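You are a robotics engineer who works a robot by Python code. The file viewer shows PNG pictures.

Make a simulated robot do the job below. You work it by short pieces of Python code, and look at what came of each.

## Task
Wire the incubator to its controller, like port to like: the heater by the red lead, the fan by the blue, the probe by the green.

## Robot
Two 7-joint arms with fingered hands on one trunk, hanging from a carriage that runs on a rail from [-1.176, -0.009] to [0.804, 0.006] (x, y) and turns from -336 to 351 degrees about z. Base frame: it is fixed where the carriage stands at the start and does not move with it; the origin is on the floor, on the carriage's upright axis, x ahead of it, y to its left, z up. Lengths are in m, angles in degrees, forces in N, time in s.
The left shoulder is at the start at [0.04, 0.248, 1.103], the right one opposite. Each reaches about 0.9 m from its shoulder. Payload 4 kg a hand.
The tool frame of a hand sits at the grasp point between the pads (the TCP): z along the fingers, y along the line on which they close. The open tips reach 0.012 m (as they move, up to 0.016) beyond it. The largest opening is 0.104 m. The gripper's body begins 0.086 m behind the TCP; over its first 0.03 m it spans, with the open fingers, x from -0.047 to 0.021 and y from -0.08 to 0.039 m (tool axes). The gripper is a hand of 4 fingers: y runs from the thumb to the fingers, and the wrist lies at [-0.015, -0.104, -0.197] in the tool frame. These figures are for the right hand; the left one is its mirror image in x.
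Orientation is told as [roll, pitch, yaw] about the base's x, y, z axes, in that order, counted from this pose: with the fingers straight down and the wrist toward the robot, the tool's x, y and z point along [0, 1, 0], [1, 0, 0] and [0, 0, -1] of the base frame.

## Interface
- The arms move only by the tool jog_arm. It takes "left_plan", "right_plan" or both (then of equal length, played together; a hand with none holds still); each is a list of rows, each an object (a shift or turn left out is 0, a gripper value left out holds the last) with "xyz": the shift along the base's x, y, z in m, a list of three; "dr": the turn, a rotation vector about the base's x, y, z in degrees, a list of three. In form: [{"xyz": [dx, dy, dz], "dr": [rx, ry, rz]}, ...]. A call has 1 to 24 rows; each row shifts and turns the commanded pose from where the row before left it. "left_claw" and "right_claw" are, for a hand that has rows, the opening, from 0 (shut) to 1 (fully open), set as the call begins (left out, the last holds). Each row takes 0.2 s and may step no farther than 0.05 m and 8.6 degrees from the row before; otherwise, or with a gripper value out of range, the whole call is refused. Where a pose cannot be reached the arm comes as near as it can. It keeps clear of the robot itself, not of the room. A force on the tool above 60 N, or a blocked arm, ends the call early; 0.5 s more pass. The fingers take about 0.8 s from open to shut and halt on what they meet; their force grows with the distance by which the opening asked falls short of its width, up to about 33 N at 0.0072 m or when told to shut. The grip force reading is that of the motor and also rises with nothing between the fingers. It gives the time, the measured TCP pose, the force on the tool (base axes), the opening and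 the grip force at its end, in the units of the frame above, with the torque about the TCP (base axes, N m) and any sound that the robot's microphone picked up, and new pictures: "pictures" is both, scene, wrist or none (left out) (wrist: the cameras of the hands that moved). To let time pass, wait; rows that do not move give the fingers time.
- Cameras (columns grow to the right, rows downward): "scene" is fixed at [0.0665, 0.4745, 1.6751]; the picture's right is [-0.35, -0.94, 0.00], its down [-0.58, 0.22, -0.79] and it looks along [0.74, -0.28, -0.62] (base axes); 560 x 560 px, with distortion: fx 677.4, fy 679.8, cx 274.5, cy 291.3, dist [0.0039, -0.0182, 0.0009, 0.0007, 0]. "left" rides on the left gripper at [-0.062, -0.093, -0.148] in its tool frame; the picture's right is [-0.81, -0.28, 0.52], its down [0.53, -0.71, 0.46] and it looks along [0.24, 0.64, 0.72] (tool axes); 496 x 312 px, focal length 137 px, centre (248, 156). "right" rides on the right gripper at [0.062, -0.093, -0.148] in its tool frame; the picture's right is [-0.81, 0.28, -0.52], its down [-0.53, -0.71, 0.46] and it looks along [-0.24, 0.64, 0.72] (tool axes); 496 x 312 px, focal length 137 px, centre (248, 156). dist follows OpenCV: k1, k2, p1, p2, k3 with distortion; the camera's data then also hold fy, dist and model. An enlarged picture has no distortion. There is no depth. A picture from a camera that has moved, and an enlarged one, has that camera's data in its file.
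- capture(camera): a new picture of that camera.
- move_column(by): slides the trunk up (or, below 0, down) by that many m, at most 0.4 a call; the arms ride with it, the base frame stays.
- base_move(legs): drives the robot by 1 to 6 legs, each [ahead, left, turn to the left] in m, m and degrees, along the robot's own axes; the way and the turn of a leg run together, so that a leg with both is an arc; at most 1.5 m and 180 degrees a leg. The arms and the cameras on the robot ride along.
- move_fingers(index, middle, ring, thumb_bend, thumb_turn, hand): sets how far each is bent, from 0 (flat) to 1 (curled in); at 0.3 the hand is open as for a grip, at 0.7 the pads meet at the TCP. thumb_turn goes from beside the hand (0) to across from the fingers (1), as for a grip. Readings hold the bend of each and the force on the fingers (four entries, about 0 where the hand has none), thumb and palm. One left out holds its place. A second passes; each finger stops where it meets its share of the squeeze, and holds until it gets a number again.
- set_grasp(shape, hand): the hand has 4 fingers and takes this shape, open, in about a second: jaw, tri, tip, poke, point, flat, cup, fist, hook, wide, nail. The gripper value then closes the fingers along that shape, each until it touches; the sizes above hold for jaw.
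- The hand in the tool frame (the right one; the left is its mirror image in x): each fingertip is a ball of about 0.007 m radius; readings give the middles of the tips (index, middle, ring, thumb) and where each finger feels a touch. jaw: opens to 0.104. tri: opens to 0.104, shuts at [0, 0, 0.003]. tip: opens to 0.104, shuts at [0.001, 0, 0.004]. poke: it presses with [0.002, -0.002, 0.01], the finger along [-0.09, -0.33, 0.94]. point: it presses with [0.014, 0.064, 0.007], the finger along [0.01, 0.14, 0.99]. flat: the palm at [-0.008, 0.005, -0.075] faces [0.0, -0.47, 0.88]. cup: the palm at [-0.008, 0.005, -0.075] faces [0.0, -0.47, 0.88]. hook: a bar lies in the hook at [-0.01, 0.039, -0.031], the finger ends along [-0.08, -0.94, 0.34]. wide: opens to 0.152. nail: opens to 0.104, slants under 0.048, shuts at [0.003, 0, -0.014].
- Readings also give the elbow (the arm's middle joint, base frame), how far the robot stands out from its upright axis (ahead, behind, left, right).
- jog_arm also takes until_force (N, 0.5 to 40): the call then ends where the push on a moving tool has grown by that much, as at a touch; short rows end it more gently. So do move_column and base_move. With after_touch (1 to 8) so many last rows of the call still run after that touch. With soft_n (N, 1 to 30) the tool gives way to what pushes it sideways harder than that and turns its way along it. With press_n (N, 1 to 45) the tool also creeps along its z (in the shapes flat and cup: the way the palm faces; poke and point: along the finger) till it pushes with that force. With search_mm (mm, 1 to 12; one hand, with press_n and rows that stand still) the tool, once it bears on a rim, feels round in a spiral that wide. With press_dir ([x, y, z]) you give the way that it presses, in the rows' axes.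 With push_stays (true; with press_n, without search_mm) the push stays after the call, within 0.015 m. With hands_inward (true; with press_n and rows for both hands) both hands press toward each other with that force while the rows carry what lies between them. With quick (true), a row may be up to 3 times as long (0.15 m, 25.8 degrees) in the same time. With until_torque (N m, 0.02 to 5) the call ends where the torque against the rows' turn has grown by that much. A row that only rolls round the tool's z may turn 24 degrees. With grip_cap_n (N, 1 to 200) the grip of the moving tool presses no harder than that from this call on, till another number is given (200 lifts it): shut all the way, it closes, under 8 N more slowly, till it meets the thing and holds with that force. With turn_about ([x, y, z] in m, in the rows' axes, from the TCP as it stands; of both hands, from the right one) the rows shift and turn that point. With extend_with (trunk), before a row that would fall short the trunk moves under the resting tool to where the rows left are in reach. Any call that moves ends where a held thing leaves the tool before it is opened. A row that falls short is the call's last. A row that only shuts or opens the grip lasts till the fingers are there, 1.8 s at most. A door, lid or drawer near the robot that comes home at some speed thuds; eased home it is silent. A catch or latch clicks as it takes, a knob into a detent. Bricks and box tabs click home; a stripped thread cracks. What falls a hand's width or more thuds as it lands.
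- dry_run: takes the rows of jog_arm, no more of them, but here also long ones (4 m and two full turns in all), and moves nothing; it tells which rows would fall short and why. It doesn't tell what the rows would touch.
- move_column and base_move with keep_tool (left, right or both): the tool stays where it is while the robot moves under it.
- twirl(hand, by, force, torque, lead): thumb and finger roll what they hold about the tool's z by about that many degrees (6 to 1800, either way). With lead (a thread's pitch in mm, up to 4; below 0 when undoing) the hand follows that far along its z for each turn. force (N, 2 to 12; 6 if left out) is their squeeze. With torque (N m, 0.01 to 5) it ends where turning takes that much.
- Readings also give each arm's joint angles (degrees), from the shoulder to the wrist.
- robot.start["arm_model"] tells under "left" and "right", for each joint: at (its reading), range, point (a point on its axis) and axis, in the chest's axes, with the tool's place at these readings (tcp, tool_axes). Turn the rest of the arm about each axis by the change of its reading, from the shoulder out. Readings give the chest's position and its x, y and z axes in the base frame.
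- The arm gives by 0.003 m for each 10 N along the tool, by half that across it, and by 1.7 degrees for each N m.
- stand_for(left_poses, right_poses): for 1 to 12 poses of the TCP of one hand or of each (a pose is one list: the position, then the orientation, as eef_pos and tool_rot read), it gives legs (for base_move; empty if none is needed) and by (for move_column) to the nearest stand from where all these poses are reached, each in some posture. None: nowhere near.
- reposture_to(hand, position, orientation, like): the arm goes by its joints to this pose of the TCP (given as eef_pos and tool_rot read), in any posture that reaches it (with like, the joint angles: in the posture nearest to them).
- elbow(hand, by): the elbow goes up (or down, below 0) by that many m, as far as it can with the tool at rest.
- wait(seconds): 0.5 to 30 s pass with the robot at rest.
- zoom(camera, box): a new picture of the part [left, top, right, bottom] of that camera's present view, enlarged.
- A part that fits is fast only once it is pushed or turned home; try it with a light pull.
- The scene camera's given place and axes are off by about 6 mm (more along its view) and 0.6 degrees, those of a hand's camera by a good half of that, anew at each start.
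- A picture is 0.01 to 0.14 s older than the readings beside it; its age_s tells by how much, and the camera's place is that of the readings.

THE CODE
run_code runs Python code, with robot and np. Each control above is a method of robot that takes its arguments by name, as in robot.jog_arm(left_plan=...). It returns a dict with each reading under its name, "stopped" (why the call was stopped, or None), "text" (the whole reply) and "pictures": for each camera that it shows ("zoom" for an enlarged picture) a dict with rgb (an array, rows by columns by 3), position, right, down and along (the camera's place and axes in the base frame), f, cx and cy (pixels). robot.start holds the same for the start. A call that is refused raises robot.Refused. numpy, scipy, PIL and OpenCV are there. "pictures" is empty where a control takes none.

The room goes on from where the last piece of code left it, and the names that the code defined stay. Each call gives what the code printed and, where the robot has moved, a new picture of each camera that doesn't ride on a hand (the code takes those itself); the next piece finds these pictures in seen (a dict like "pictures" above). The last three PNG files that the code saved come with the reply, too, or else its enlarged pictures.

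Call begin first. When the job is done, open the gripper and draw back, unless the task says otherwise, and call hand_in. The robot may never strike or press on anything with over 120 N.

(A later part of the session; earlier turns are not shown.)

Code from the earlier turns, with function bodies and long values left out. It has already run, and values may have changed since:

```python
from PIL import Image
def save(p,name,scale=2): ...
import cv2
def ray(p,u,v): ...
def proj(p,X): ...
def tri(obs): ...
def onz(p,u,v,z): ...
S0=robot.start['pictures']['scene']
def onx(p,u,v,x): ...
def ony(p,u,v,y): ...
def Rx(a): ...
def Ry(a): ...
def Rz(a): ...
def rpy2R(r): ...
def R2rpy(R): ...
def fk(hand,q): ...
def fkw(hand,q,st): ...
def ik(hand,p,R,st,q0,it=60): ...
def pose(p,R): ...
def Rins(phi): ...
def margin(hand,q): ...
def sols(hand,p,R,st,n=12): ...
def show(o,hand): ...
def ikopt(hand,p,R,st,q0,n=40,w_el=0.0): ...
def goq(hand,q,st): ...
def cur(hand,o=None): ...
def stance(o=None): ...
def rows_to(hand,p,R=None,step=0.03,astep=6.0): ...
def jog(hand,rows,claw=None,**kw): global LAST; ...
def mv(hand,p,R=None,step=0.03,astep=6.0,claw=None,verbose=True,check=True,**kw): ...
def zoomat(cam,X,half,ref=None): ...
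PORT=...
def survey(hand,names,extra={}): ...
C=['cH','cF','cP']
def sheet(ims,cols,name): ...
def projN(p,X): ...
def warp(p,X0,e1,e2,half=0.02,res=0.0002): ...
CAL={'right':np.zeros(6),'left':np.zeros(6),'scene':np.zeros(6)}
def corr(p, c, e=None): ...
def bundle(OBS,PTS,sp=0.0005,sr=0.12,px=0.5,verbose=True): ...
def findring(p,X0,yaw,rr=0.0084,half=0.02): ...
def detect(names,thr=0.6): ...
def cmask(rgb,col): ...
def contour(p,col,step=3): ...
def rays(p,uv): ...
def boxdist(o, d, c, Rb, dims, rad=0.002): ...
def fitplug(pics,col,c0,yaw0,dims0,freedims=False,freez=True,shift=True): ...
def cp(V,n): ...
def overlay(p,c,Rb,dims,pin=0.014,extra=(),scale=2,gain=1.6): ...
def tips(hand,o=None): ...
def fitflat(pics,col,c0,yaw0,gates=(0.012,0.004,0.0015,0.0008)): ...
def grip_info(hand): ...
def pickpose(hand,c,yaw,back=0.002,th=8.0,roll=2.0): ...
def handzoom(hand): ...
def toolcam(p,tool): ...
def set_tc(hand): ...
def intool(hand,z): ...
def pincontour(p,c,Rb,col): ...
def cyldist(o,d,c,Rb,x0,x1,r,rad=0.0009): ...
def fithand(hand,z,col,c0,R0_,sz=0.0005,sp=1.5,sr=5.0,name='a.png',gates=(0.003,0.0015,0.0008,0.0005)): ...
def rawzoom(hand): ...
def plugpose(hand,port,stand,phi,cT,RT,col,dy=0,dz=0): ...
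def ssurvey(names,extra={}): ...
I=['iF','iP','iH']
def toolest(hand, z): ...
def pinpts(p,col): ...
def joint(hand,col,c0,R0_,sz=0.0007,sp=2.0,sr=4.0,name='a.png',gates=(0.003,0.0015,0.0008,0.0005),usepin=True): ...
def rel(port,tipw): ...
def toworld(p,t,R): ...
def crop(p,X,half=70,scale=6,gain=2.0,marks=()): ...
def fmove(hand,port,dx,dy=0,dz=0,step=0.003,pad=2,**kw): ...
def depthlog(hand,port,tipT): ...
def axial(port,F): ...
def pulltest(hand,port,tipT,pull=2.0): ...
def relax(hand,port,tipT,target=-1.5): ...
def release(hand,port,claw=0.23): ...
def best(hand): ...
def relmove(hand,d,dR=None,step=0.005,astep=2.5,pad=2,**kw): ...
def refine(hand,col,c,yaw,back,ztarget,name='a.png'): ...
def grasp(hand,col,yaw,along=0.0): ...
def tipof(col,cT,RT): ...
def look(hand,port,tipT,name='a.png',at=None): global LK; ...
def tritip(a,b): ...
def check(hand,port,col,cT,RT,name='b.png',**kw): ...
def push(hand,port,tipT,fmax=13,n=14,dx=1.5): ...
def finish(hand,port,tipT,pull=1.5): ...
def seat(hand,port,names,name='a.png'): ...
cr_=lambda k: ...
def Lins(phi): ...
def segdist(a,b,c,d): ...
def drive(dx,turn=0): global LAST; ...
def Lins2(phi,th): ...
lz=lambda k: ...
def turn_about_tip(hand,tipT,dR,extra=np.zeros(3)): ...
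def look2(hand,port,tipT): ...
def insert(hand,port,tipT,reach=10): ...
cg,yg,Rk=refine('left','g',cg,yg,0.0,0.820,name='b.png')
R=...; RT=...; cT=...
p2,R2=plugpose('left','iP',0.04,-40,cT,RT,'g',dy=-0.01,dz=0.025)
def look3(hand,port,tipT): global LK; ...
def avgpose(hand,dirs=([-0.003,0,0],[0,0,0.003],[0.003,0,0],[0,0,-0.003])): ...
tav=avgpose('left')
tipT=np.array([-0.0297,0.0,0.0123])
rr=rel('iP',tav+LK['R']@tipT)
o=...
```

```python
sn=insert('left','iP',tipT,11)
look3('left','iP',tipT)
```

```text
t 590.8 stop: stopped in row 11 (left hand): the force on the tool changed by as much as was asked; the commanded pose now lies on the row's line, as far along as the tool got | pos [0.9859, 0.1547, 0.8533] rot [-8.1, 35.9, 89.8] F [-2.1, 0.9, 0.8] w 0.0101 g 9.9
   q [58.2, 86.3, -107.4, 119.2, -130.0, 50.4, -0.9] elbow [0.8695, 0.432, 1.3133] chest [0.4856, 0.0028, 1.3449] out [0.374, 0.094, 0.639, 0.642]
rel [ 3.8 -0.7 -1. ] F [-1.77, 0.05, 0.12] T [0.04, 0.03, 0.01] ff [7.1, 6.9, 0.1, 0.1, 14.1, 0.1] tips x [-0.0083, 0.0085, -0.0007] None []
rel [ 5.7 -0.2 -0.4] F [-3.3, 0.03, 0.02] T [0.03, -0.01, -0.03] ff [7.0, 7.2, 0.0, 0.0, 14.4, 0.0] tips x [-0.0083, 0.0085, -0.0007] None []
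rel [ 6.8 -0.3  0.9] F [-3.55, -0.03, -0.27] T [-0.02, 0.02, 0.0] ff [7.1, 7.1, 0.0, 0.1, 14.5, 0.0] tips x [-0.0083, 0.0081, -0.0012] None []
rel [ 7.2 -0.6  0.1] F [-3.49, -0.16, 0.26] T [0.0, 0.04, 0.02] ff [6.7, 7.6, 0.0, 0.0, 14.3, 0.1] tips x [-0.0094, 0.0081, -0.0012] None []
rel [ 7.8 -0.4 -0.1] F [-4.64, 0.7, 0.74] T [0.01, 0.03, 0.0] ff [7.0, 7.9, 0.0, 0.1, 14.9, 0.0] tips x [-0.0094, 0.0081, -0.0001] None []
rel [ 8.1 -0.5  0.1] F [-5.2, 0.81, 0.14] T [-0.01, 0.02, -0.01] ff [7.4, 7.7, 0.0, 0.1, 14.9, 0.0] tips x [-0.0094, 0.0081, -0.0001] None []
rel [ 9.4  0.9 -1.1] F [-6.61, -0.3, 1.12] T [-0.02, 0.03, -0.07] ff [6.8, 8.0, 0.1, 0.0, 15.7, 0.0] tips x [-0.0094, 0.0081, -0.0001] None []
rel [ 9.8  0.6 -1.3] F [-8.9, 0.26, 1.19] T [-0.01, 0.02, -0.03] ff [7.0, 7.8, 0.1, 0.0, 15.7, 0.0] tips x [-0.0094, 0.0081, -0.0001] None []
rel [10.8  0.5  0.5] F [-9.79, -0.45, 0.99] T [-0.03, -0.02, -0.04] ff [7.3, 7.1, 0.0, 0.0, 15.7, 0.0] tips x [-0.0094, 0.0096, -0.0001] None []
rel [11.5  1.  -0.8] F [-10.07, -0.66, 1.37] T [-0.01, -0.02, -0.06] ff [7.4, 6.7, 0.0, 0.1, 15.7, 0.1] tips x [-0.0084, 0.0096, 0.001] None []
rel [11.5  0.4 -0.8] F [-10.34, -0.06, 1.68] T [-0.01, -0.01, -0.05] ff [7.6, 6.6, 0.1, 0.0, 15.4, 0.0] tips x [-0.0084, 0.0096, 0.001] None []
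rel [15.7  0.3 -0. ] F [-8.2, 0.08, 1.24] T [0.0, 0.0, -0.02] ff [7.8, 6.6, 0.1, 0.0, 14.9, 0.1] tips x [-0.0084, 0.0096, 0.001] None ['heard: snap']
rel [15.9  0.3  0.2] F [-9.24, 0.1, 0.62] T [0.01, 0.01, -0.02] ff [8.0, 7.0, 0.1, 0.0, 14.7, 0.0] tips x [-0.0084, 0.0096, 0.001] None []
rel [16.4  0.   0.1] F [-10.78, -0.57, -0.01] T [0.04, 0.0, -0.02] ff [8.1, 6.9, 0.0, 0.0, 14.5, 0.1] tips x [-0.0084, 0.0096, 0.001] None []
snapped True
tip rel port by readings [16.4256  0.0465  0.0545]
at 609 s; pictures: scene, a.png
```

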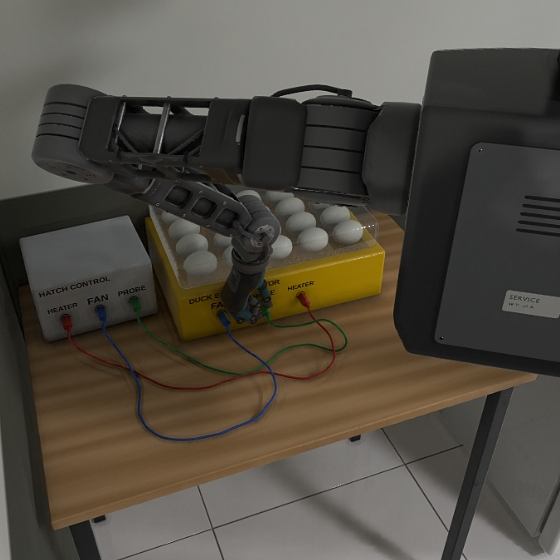

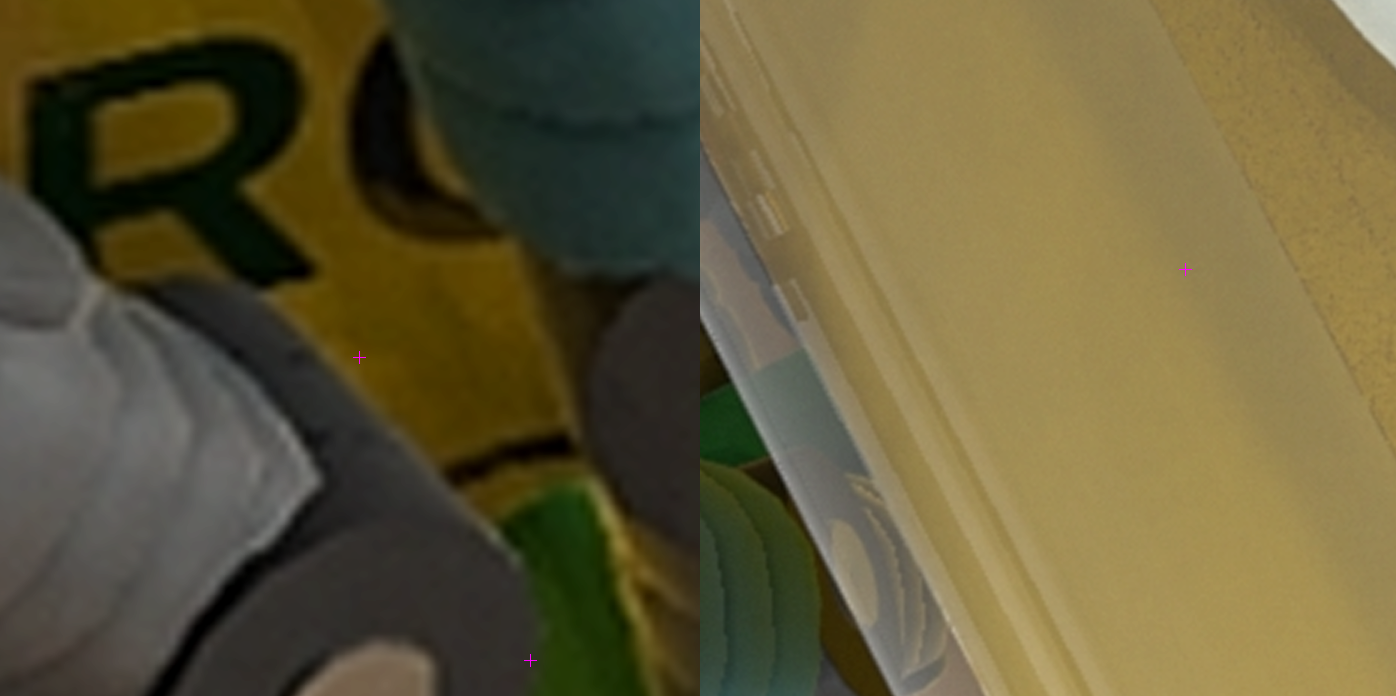

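```python
finish('left','iP',tipT)
o=jog('left',[{}]*3,claw=0.0,grip_cap_n=5); o=jog('left',[{}]*4,claw=0.25); show(o,'left'); grip_info('left')
o=fmove('left','iP',-2,pad=0)
t,R=cur('left'); v=R@tipT; dR=Rx(22)
o=relmove('left',v-dR@v,dR,pad=0,until_force=3); show(o,'left'); grip_info('left')
if not o['stopped']:
    o=relmove('left',[-0.004,0.005,0.035],pad=0,until_force=3); show(o,'left')
if not o['stopped']:
    o=mv('left',[0.90,0.15,0.90],Lins2(15,15),step=0.015); o=jog('left',[{}]*2); V=survey('left',I+C)
    Image.fromarray(np.hstack([crop(cp(V,n),PORT[n]-[0.012,0,0],half=120,scale=2,gain=1.3)[0] for n in I])).save('a.png'); save(V['ref'],'l.png')
```

```text
rel [16.1  0.1  0.2] F [-7.37, -0.36, -0.97] T [0.0, 0.07, 0.01] ff [8.8, 6.8, 0.1, 0.0, 14.2, 0.0] tips x [-0.0084, 0.0096, 0.001] None []
rel [14.9  0.3  0.7] F [-3.81, -0.19, -1.77] T [-0.03, 0.01, 0.01] ff [8.3, 6.6, 0.0, 0.0, 13.7, 0.0] tips x [-0.0084, 0.0096, 0.001] None []
rel [14.9 -0.2  0.9] F [-3.38, 0.92, -1.31] T [0.01, 0.04, 0.02] ff [8.5, 6.7, 0.0, 0.0, 13.5, 0.0] tips x [-0.0084, 0.0096, 0.001] None []
rel [13.5  0.3  0.3] F [-2.36, 0.42, -1.36] T [0.01, 0.01, 0.0] ff [8.2, 7.0, 0.0, 0.1, 13.5, 0.0] tips x [-0.0084, 0.0077, -0.0002] None []
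rel [13.1  0.2 -0.2] F [0.07, -0.1, -1.15] T [-0.02, 0.01, 0.04] ff [7.7, 6.4, 0.0, 0.0, 13.8, 0.0] tips x [-0.0084, 0.0077, -0.0011] None []
rel [13.3 -0.2 -0.3] F [2.11, 0.33, -0.83] T [-0.03, 0.0, 0.03] ff [8.1, 6.3, 0.0, 0.1, 13.5, 0.1] tips x [-0.0094, 0.0077, -0.0002] None []
-- press again
rel [13.9 -0.1 -0.3] F [-1.05, -0.35, -0.09] T [0.02, -0.01, -0.01] ff [7.1, 6.6, 0.1, 0.1, 14.0, 0.1] tips x [-0.0078, 0.0077, -0.0001] None []
rel [14.4 -0.1  0. ] F [-4.62, -0.38, -0.35] T [-0.03, 0.0, 0.02] ff [7.5, 6.9, 0.1, 0.0, 14.4, 0.1] tips x [-0.0078, 0.0077, 0.0014] None []
rel [14.8  0.9 -0.7] F [-7.93, -0.2, 2.46] T [-0.01, 0.05, 0.04] ff [9.1, 5.9, 0.0, 0.1, 15.9, 0.0] tips x [-0.0092, 0.0077, 0.0014] None []
-- relax
rel [14.9  0.1  0.3] F [-3.09, -1.06, -0.63] T [-0.01, 0.02, -0.02] ff [8.6, 6.0, 0.0, 0.0, 14.5, 0.0] tips x [-0.0084, 0.0105, -0.0003] None []
rel [14.1 -0.3  0.9] F [-0.82, -0.69, -1.48] T [0.01, -0.02, 0.01] ff [8.2, 6.4, 0.2, 0.1, 13.9, 0.0] tips x [-0.0084, 0.0087, -0.0002] None []
t 626.1 stop: None | pos [0.9953, 0.1551, 0.8551] rot [-8.2, 35.9, 89.7] F [-0.1, 0.8, -0.8] w 0.0251 g 0.1
   q [57.9, 86.0, -106.0, 117.8, -128.2, 50.4, -2.9] elbow [0.8666, 0.4317, 1.3111] chest [0.4847, 0.0036, 1.3455] out [0.382, 0.094, 0.638, 0.642]
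  ff [0.1, 0.0, 0.1, 0.0, 0.0, 0.1] tips [[-0.0094, 0.021, 0.0042], [0.0091, 0.0204, 0.0043], [0.0001, -0.0213, 0.0027]] touch None
t 629.0 stop: None | pos [0.9951, 0.1512, 0.8567] rot [-8.0, 14.1, 89.7] F [0.3, 0.9, 0.1] w 0.0248 g 0.0
   q [60.0, 73.2, -104.5, 115.5, -128.3, 79.4, 2.9] elbow [0.9111, 0.3818, 1.277] chest [0.4847, 0.0035, 1.3455] out [0.427, 0.094, 0.623, 0.642]
  ff [0.1, 0.0, 0.0, 0.1, 0.0, 0.1] tips [[-0.0091, 0.0201, 0.0043], [0.0091, 0.0204, 0.0043], [0.0001, -0.0213, 0.0027]] touch None
t 631.1 stop: None | pos [0.9913, 0.1581, 0.893] rot [-8.0, 14.1, 89.7] F [-1.4, 0.0, 0.9] w 0.0248 g 0.1
   q [62.1, 77.8, -102.5, 121.3, -126.8, 83.0, 1.5] elbow [0.8982, 0.3997, 1.2908] chest [0.4847, 0.0036, 1.3455] out [0.42, 0.094, 0.631, 0.642]
t 633.0 stop: None | pos [0.9002, 0.1498, 0.8984] rot [-14.9, 15.0, 90.2] F [-0.7, -0.3, 0.3] w 0.0248 g 0.0
   q [58.7, 76.4, -109.7, 136.0, -140.2, 88.9, 24.1] elbow [0.9012, 0.3968, 1.2845] chest [0.4847, 0.0037, 1.3454] out [0.33, 0.094, 0.628, 0.642]
at 634 s; pictures: scene, a.png, l.png
```

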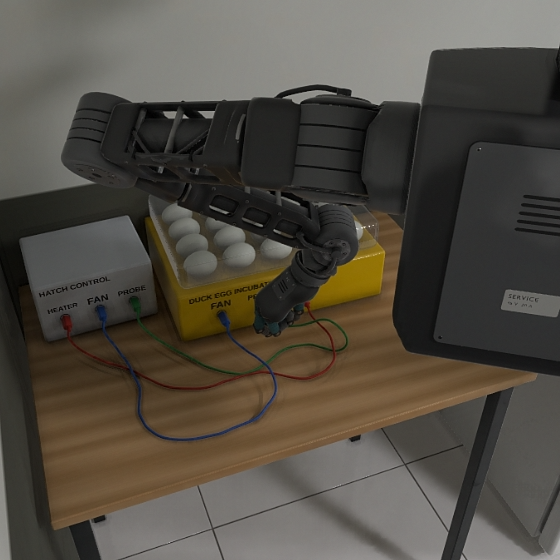

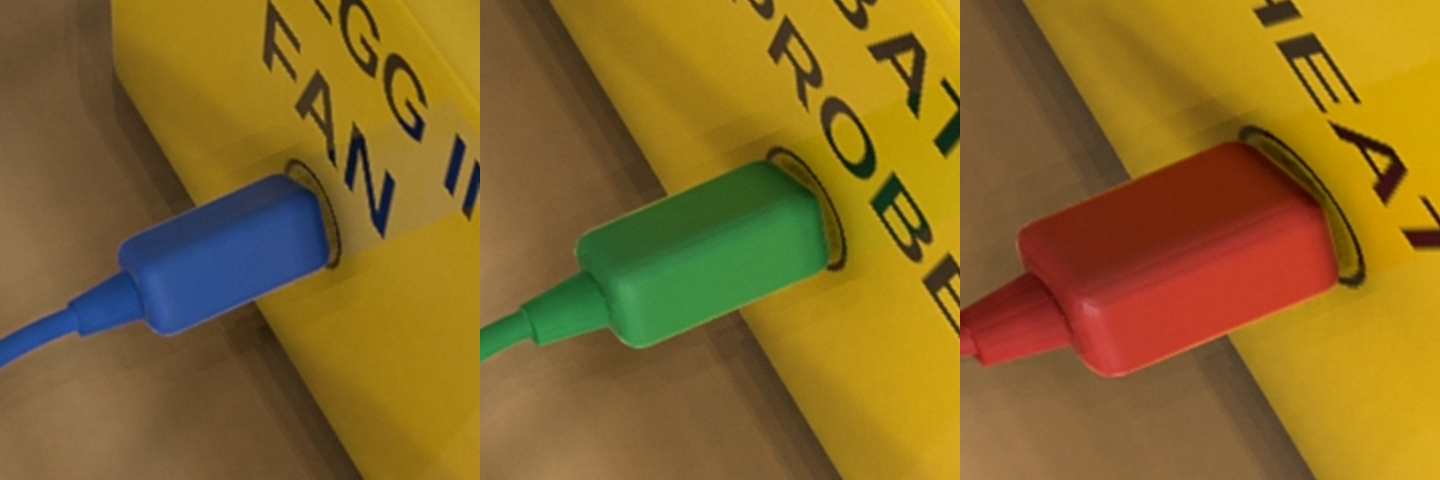

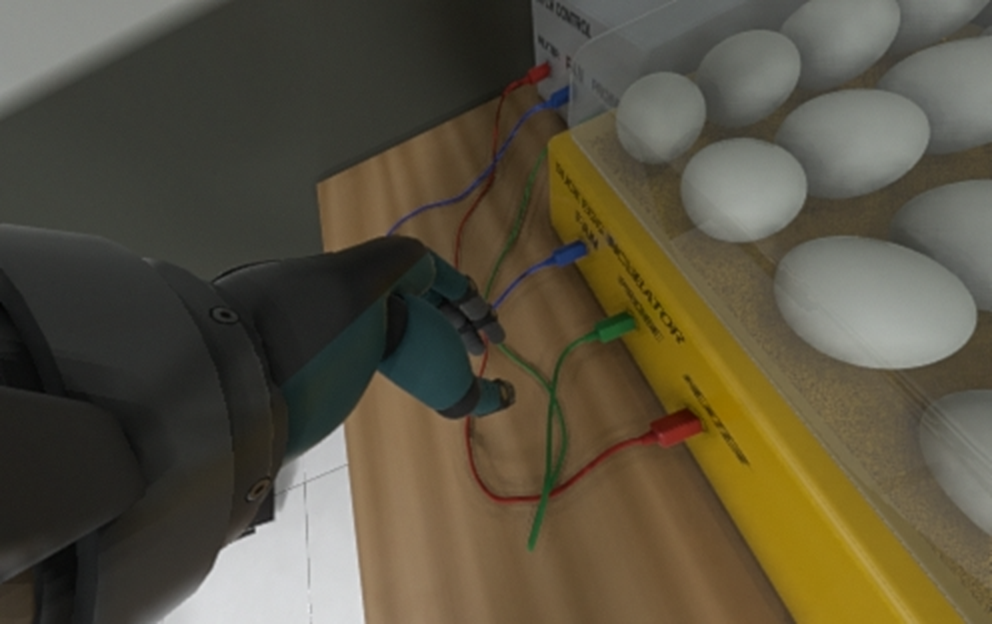

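```python
LAST=robot.move_column(by=0.04)
o=drive(-0.36)
o=jog('left',[{}]*3,claw=1.0,grip_cap_n=200); o=jog('right',[{}]*3,claw=1.0,grip_cap_n=200)
LAST=robot.wait(seconds=5); print(LAST['text'][-400:])
ref=robot.capture(camera='scene')['pictures']['scene']
a=robot.zoom(camera='scene',box=[45,255,155,365])['pictures']['zoom']; b=robot.zoom(camera='scene',box=[200,250,330,380])['pictures']['zoom']
Image.fromarray(np.hstack([np.clip(a['rgb']*1.4,0,255).astype(np.uint8),np.clip(b['rgb']*1.4,0,255).astype(np.uint8)])).save('a.png')
Image.fromarray(np.hstack([S0['rgb'],ref['rgb']]).astype(np.uint8)).save('b.png')
g=lambda p,bx: cv2.cvtColor(np.asarray(p['rgb']).astype(np.uint8),cv2.COLOR_RGB2GRAY)[bx[1]:bx[3],bx[0]:bx[2]].astype(np.float32)
for n,bx in dict(controller=(15,210,145,298),incubator=(150,160,385,280)).items(): print(n,'shift px',cv2.phaseCorrelate(g(S0,bx),g(ref,bx)))
```

```text
None (0.1263, np.float64(-33.7250281969783), 1.3833) [0.5413, 0.1489, 0.9387] [0.0454, -0.5131, 0.9242]
57], [0.0, -0.0588, 0.0023]]
right_joint angles: [62.8, 88.7, -124.2, 132.7, -157.8, 87.3, 4.5]
right_elbow: [-0.1404, -0.5107, 1.3556]
trunk travel left (down, up): [-0.506, 0.257]
robot x, y, heading: [0.1273, 0.005, -33.6]
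stands out: [0.329, 0.094, 0.628, 0.642]
chest position: [0.1258, 0.0015, 1.3833]
chest axes: [[0.8317, -0.5552, 0.0], [0.5552, 0.8317, 0.0], [0.0, 0.0, 1.0]]
stops so far: 1
controller shift px ((0.6185625095799594, -0.13910529345254474), 0.42726042523796176)
incubator shift px ((-0.16182875735337632, 0.04704504243103713), 0.42078541848394607)
at 650 s; pictures: scene, a.png, b.png
```

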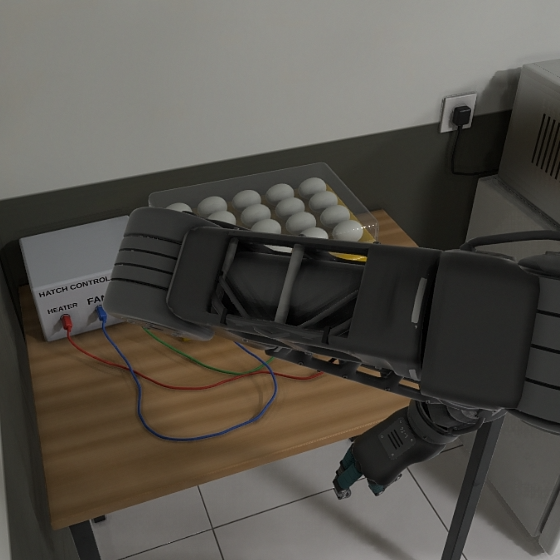

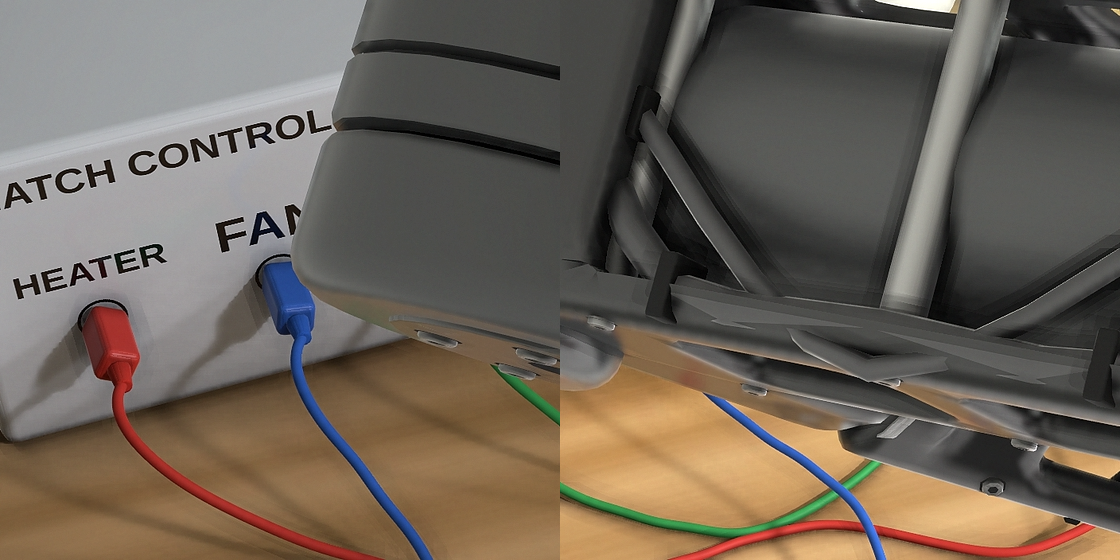

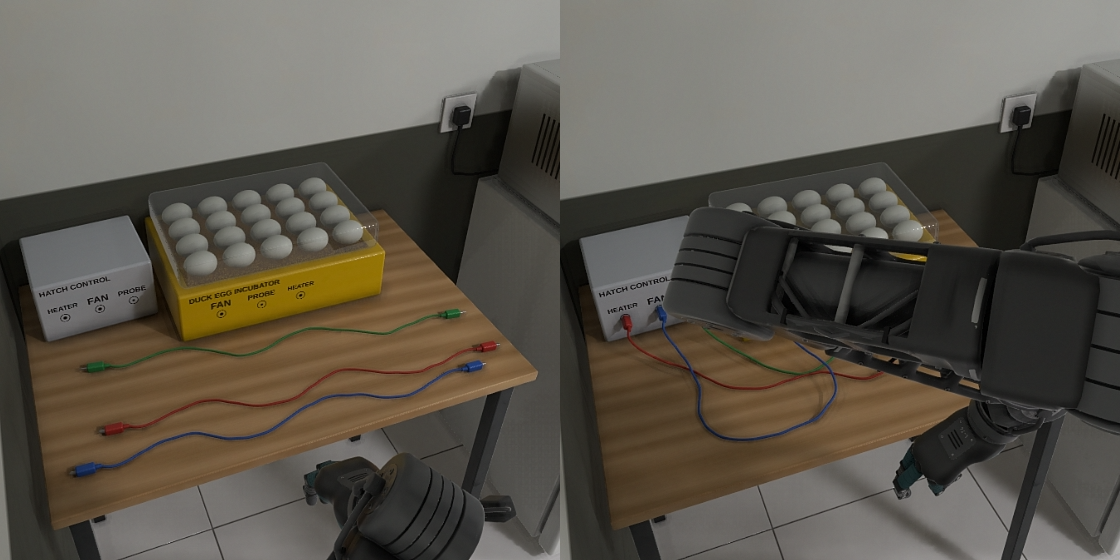

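```python
LAST=robot.move_column(by=-0.28); print(LAST['stopped'],LAST['left_eef_pos'],LAST['right_eef_pos'],LAST['left_grip_width'],LAST['right_grip_width'])
ref=robot.capture(camera='scene')['pictures']['scene']
a=robot.zoom(camera='scene',box=[45,255,155,365])['pictures']['zoom']; b=robot.zoom(camera='scene',box=[200,250,330,380])['pictures']['zoom']
Image.fromarray(np.hstack([np.clip(a['rgb']*1.4,0,255).astype(np.uint8),np.clip(b['rgb']*1.4,0,255).astype(np.uint8)])).save('a.png')
for n,bx in dict(controller=(15,210,145,298),incubator=(150,160,385,280)).items(): print(n,'shift px',cv2.phaseCorrelate(g(S0,bx),g(ref,bx)))
```

```text
None [0.5412, 0.1485, 0.661] [0.0456, -0.512, 0.6446] 0.0977 0.0984
controller shift px ((0.5015645645012228, -0.09371073792945595), 0.9697604814380285)
incubator shift px ((-0.0398046366535425, -0.04762485274635253), 0.9822554211484061)
at 656 s; pictures: scene, a.png
```

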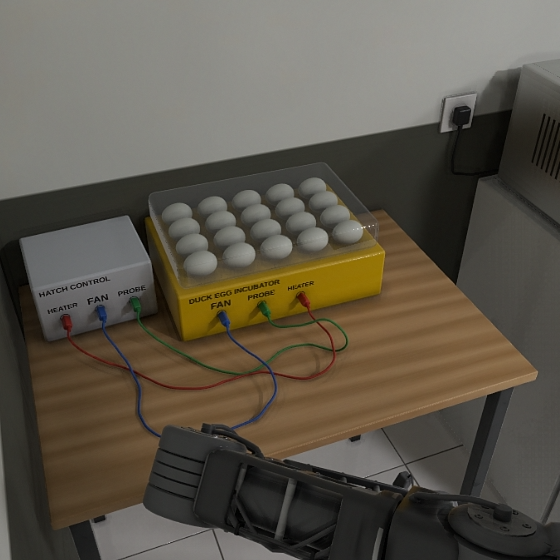

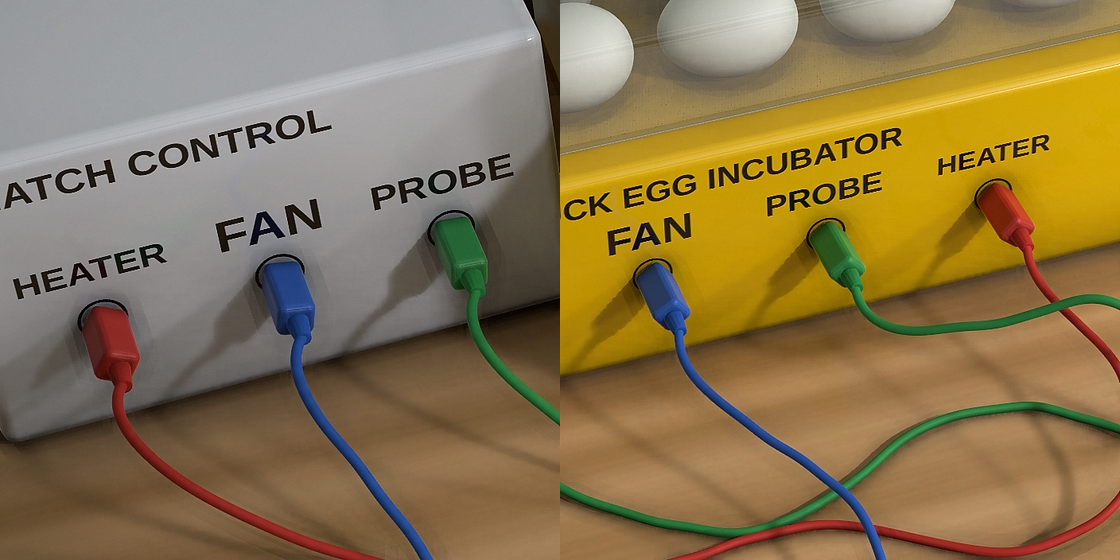

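Request:
hand_in()

```text
Handed in.
```

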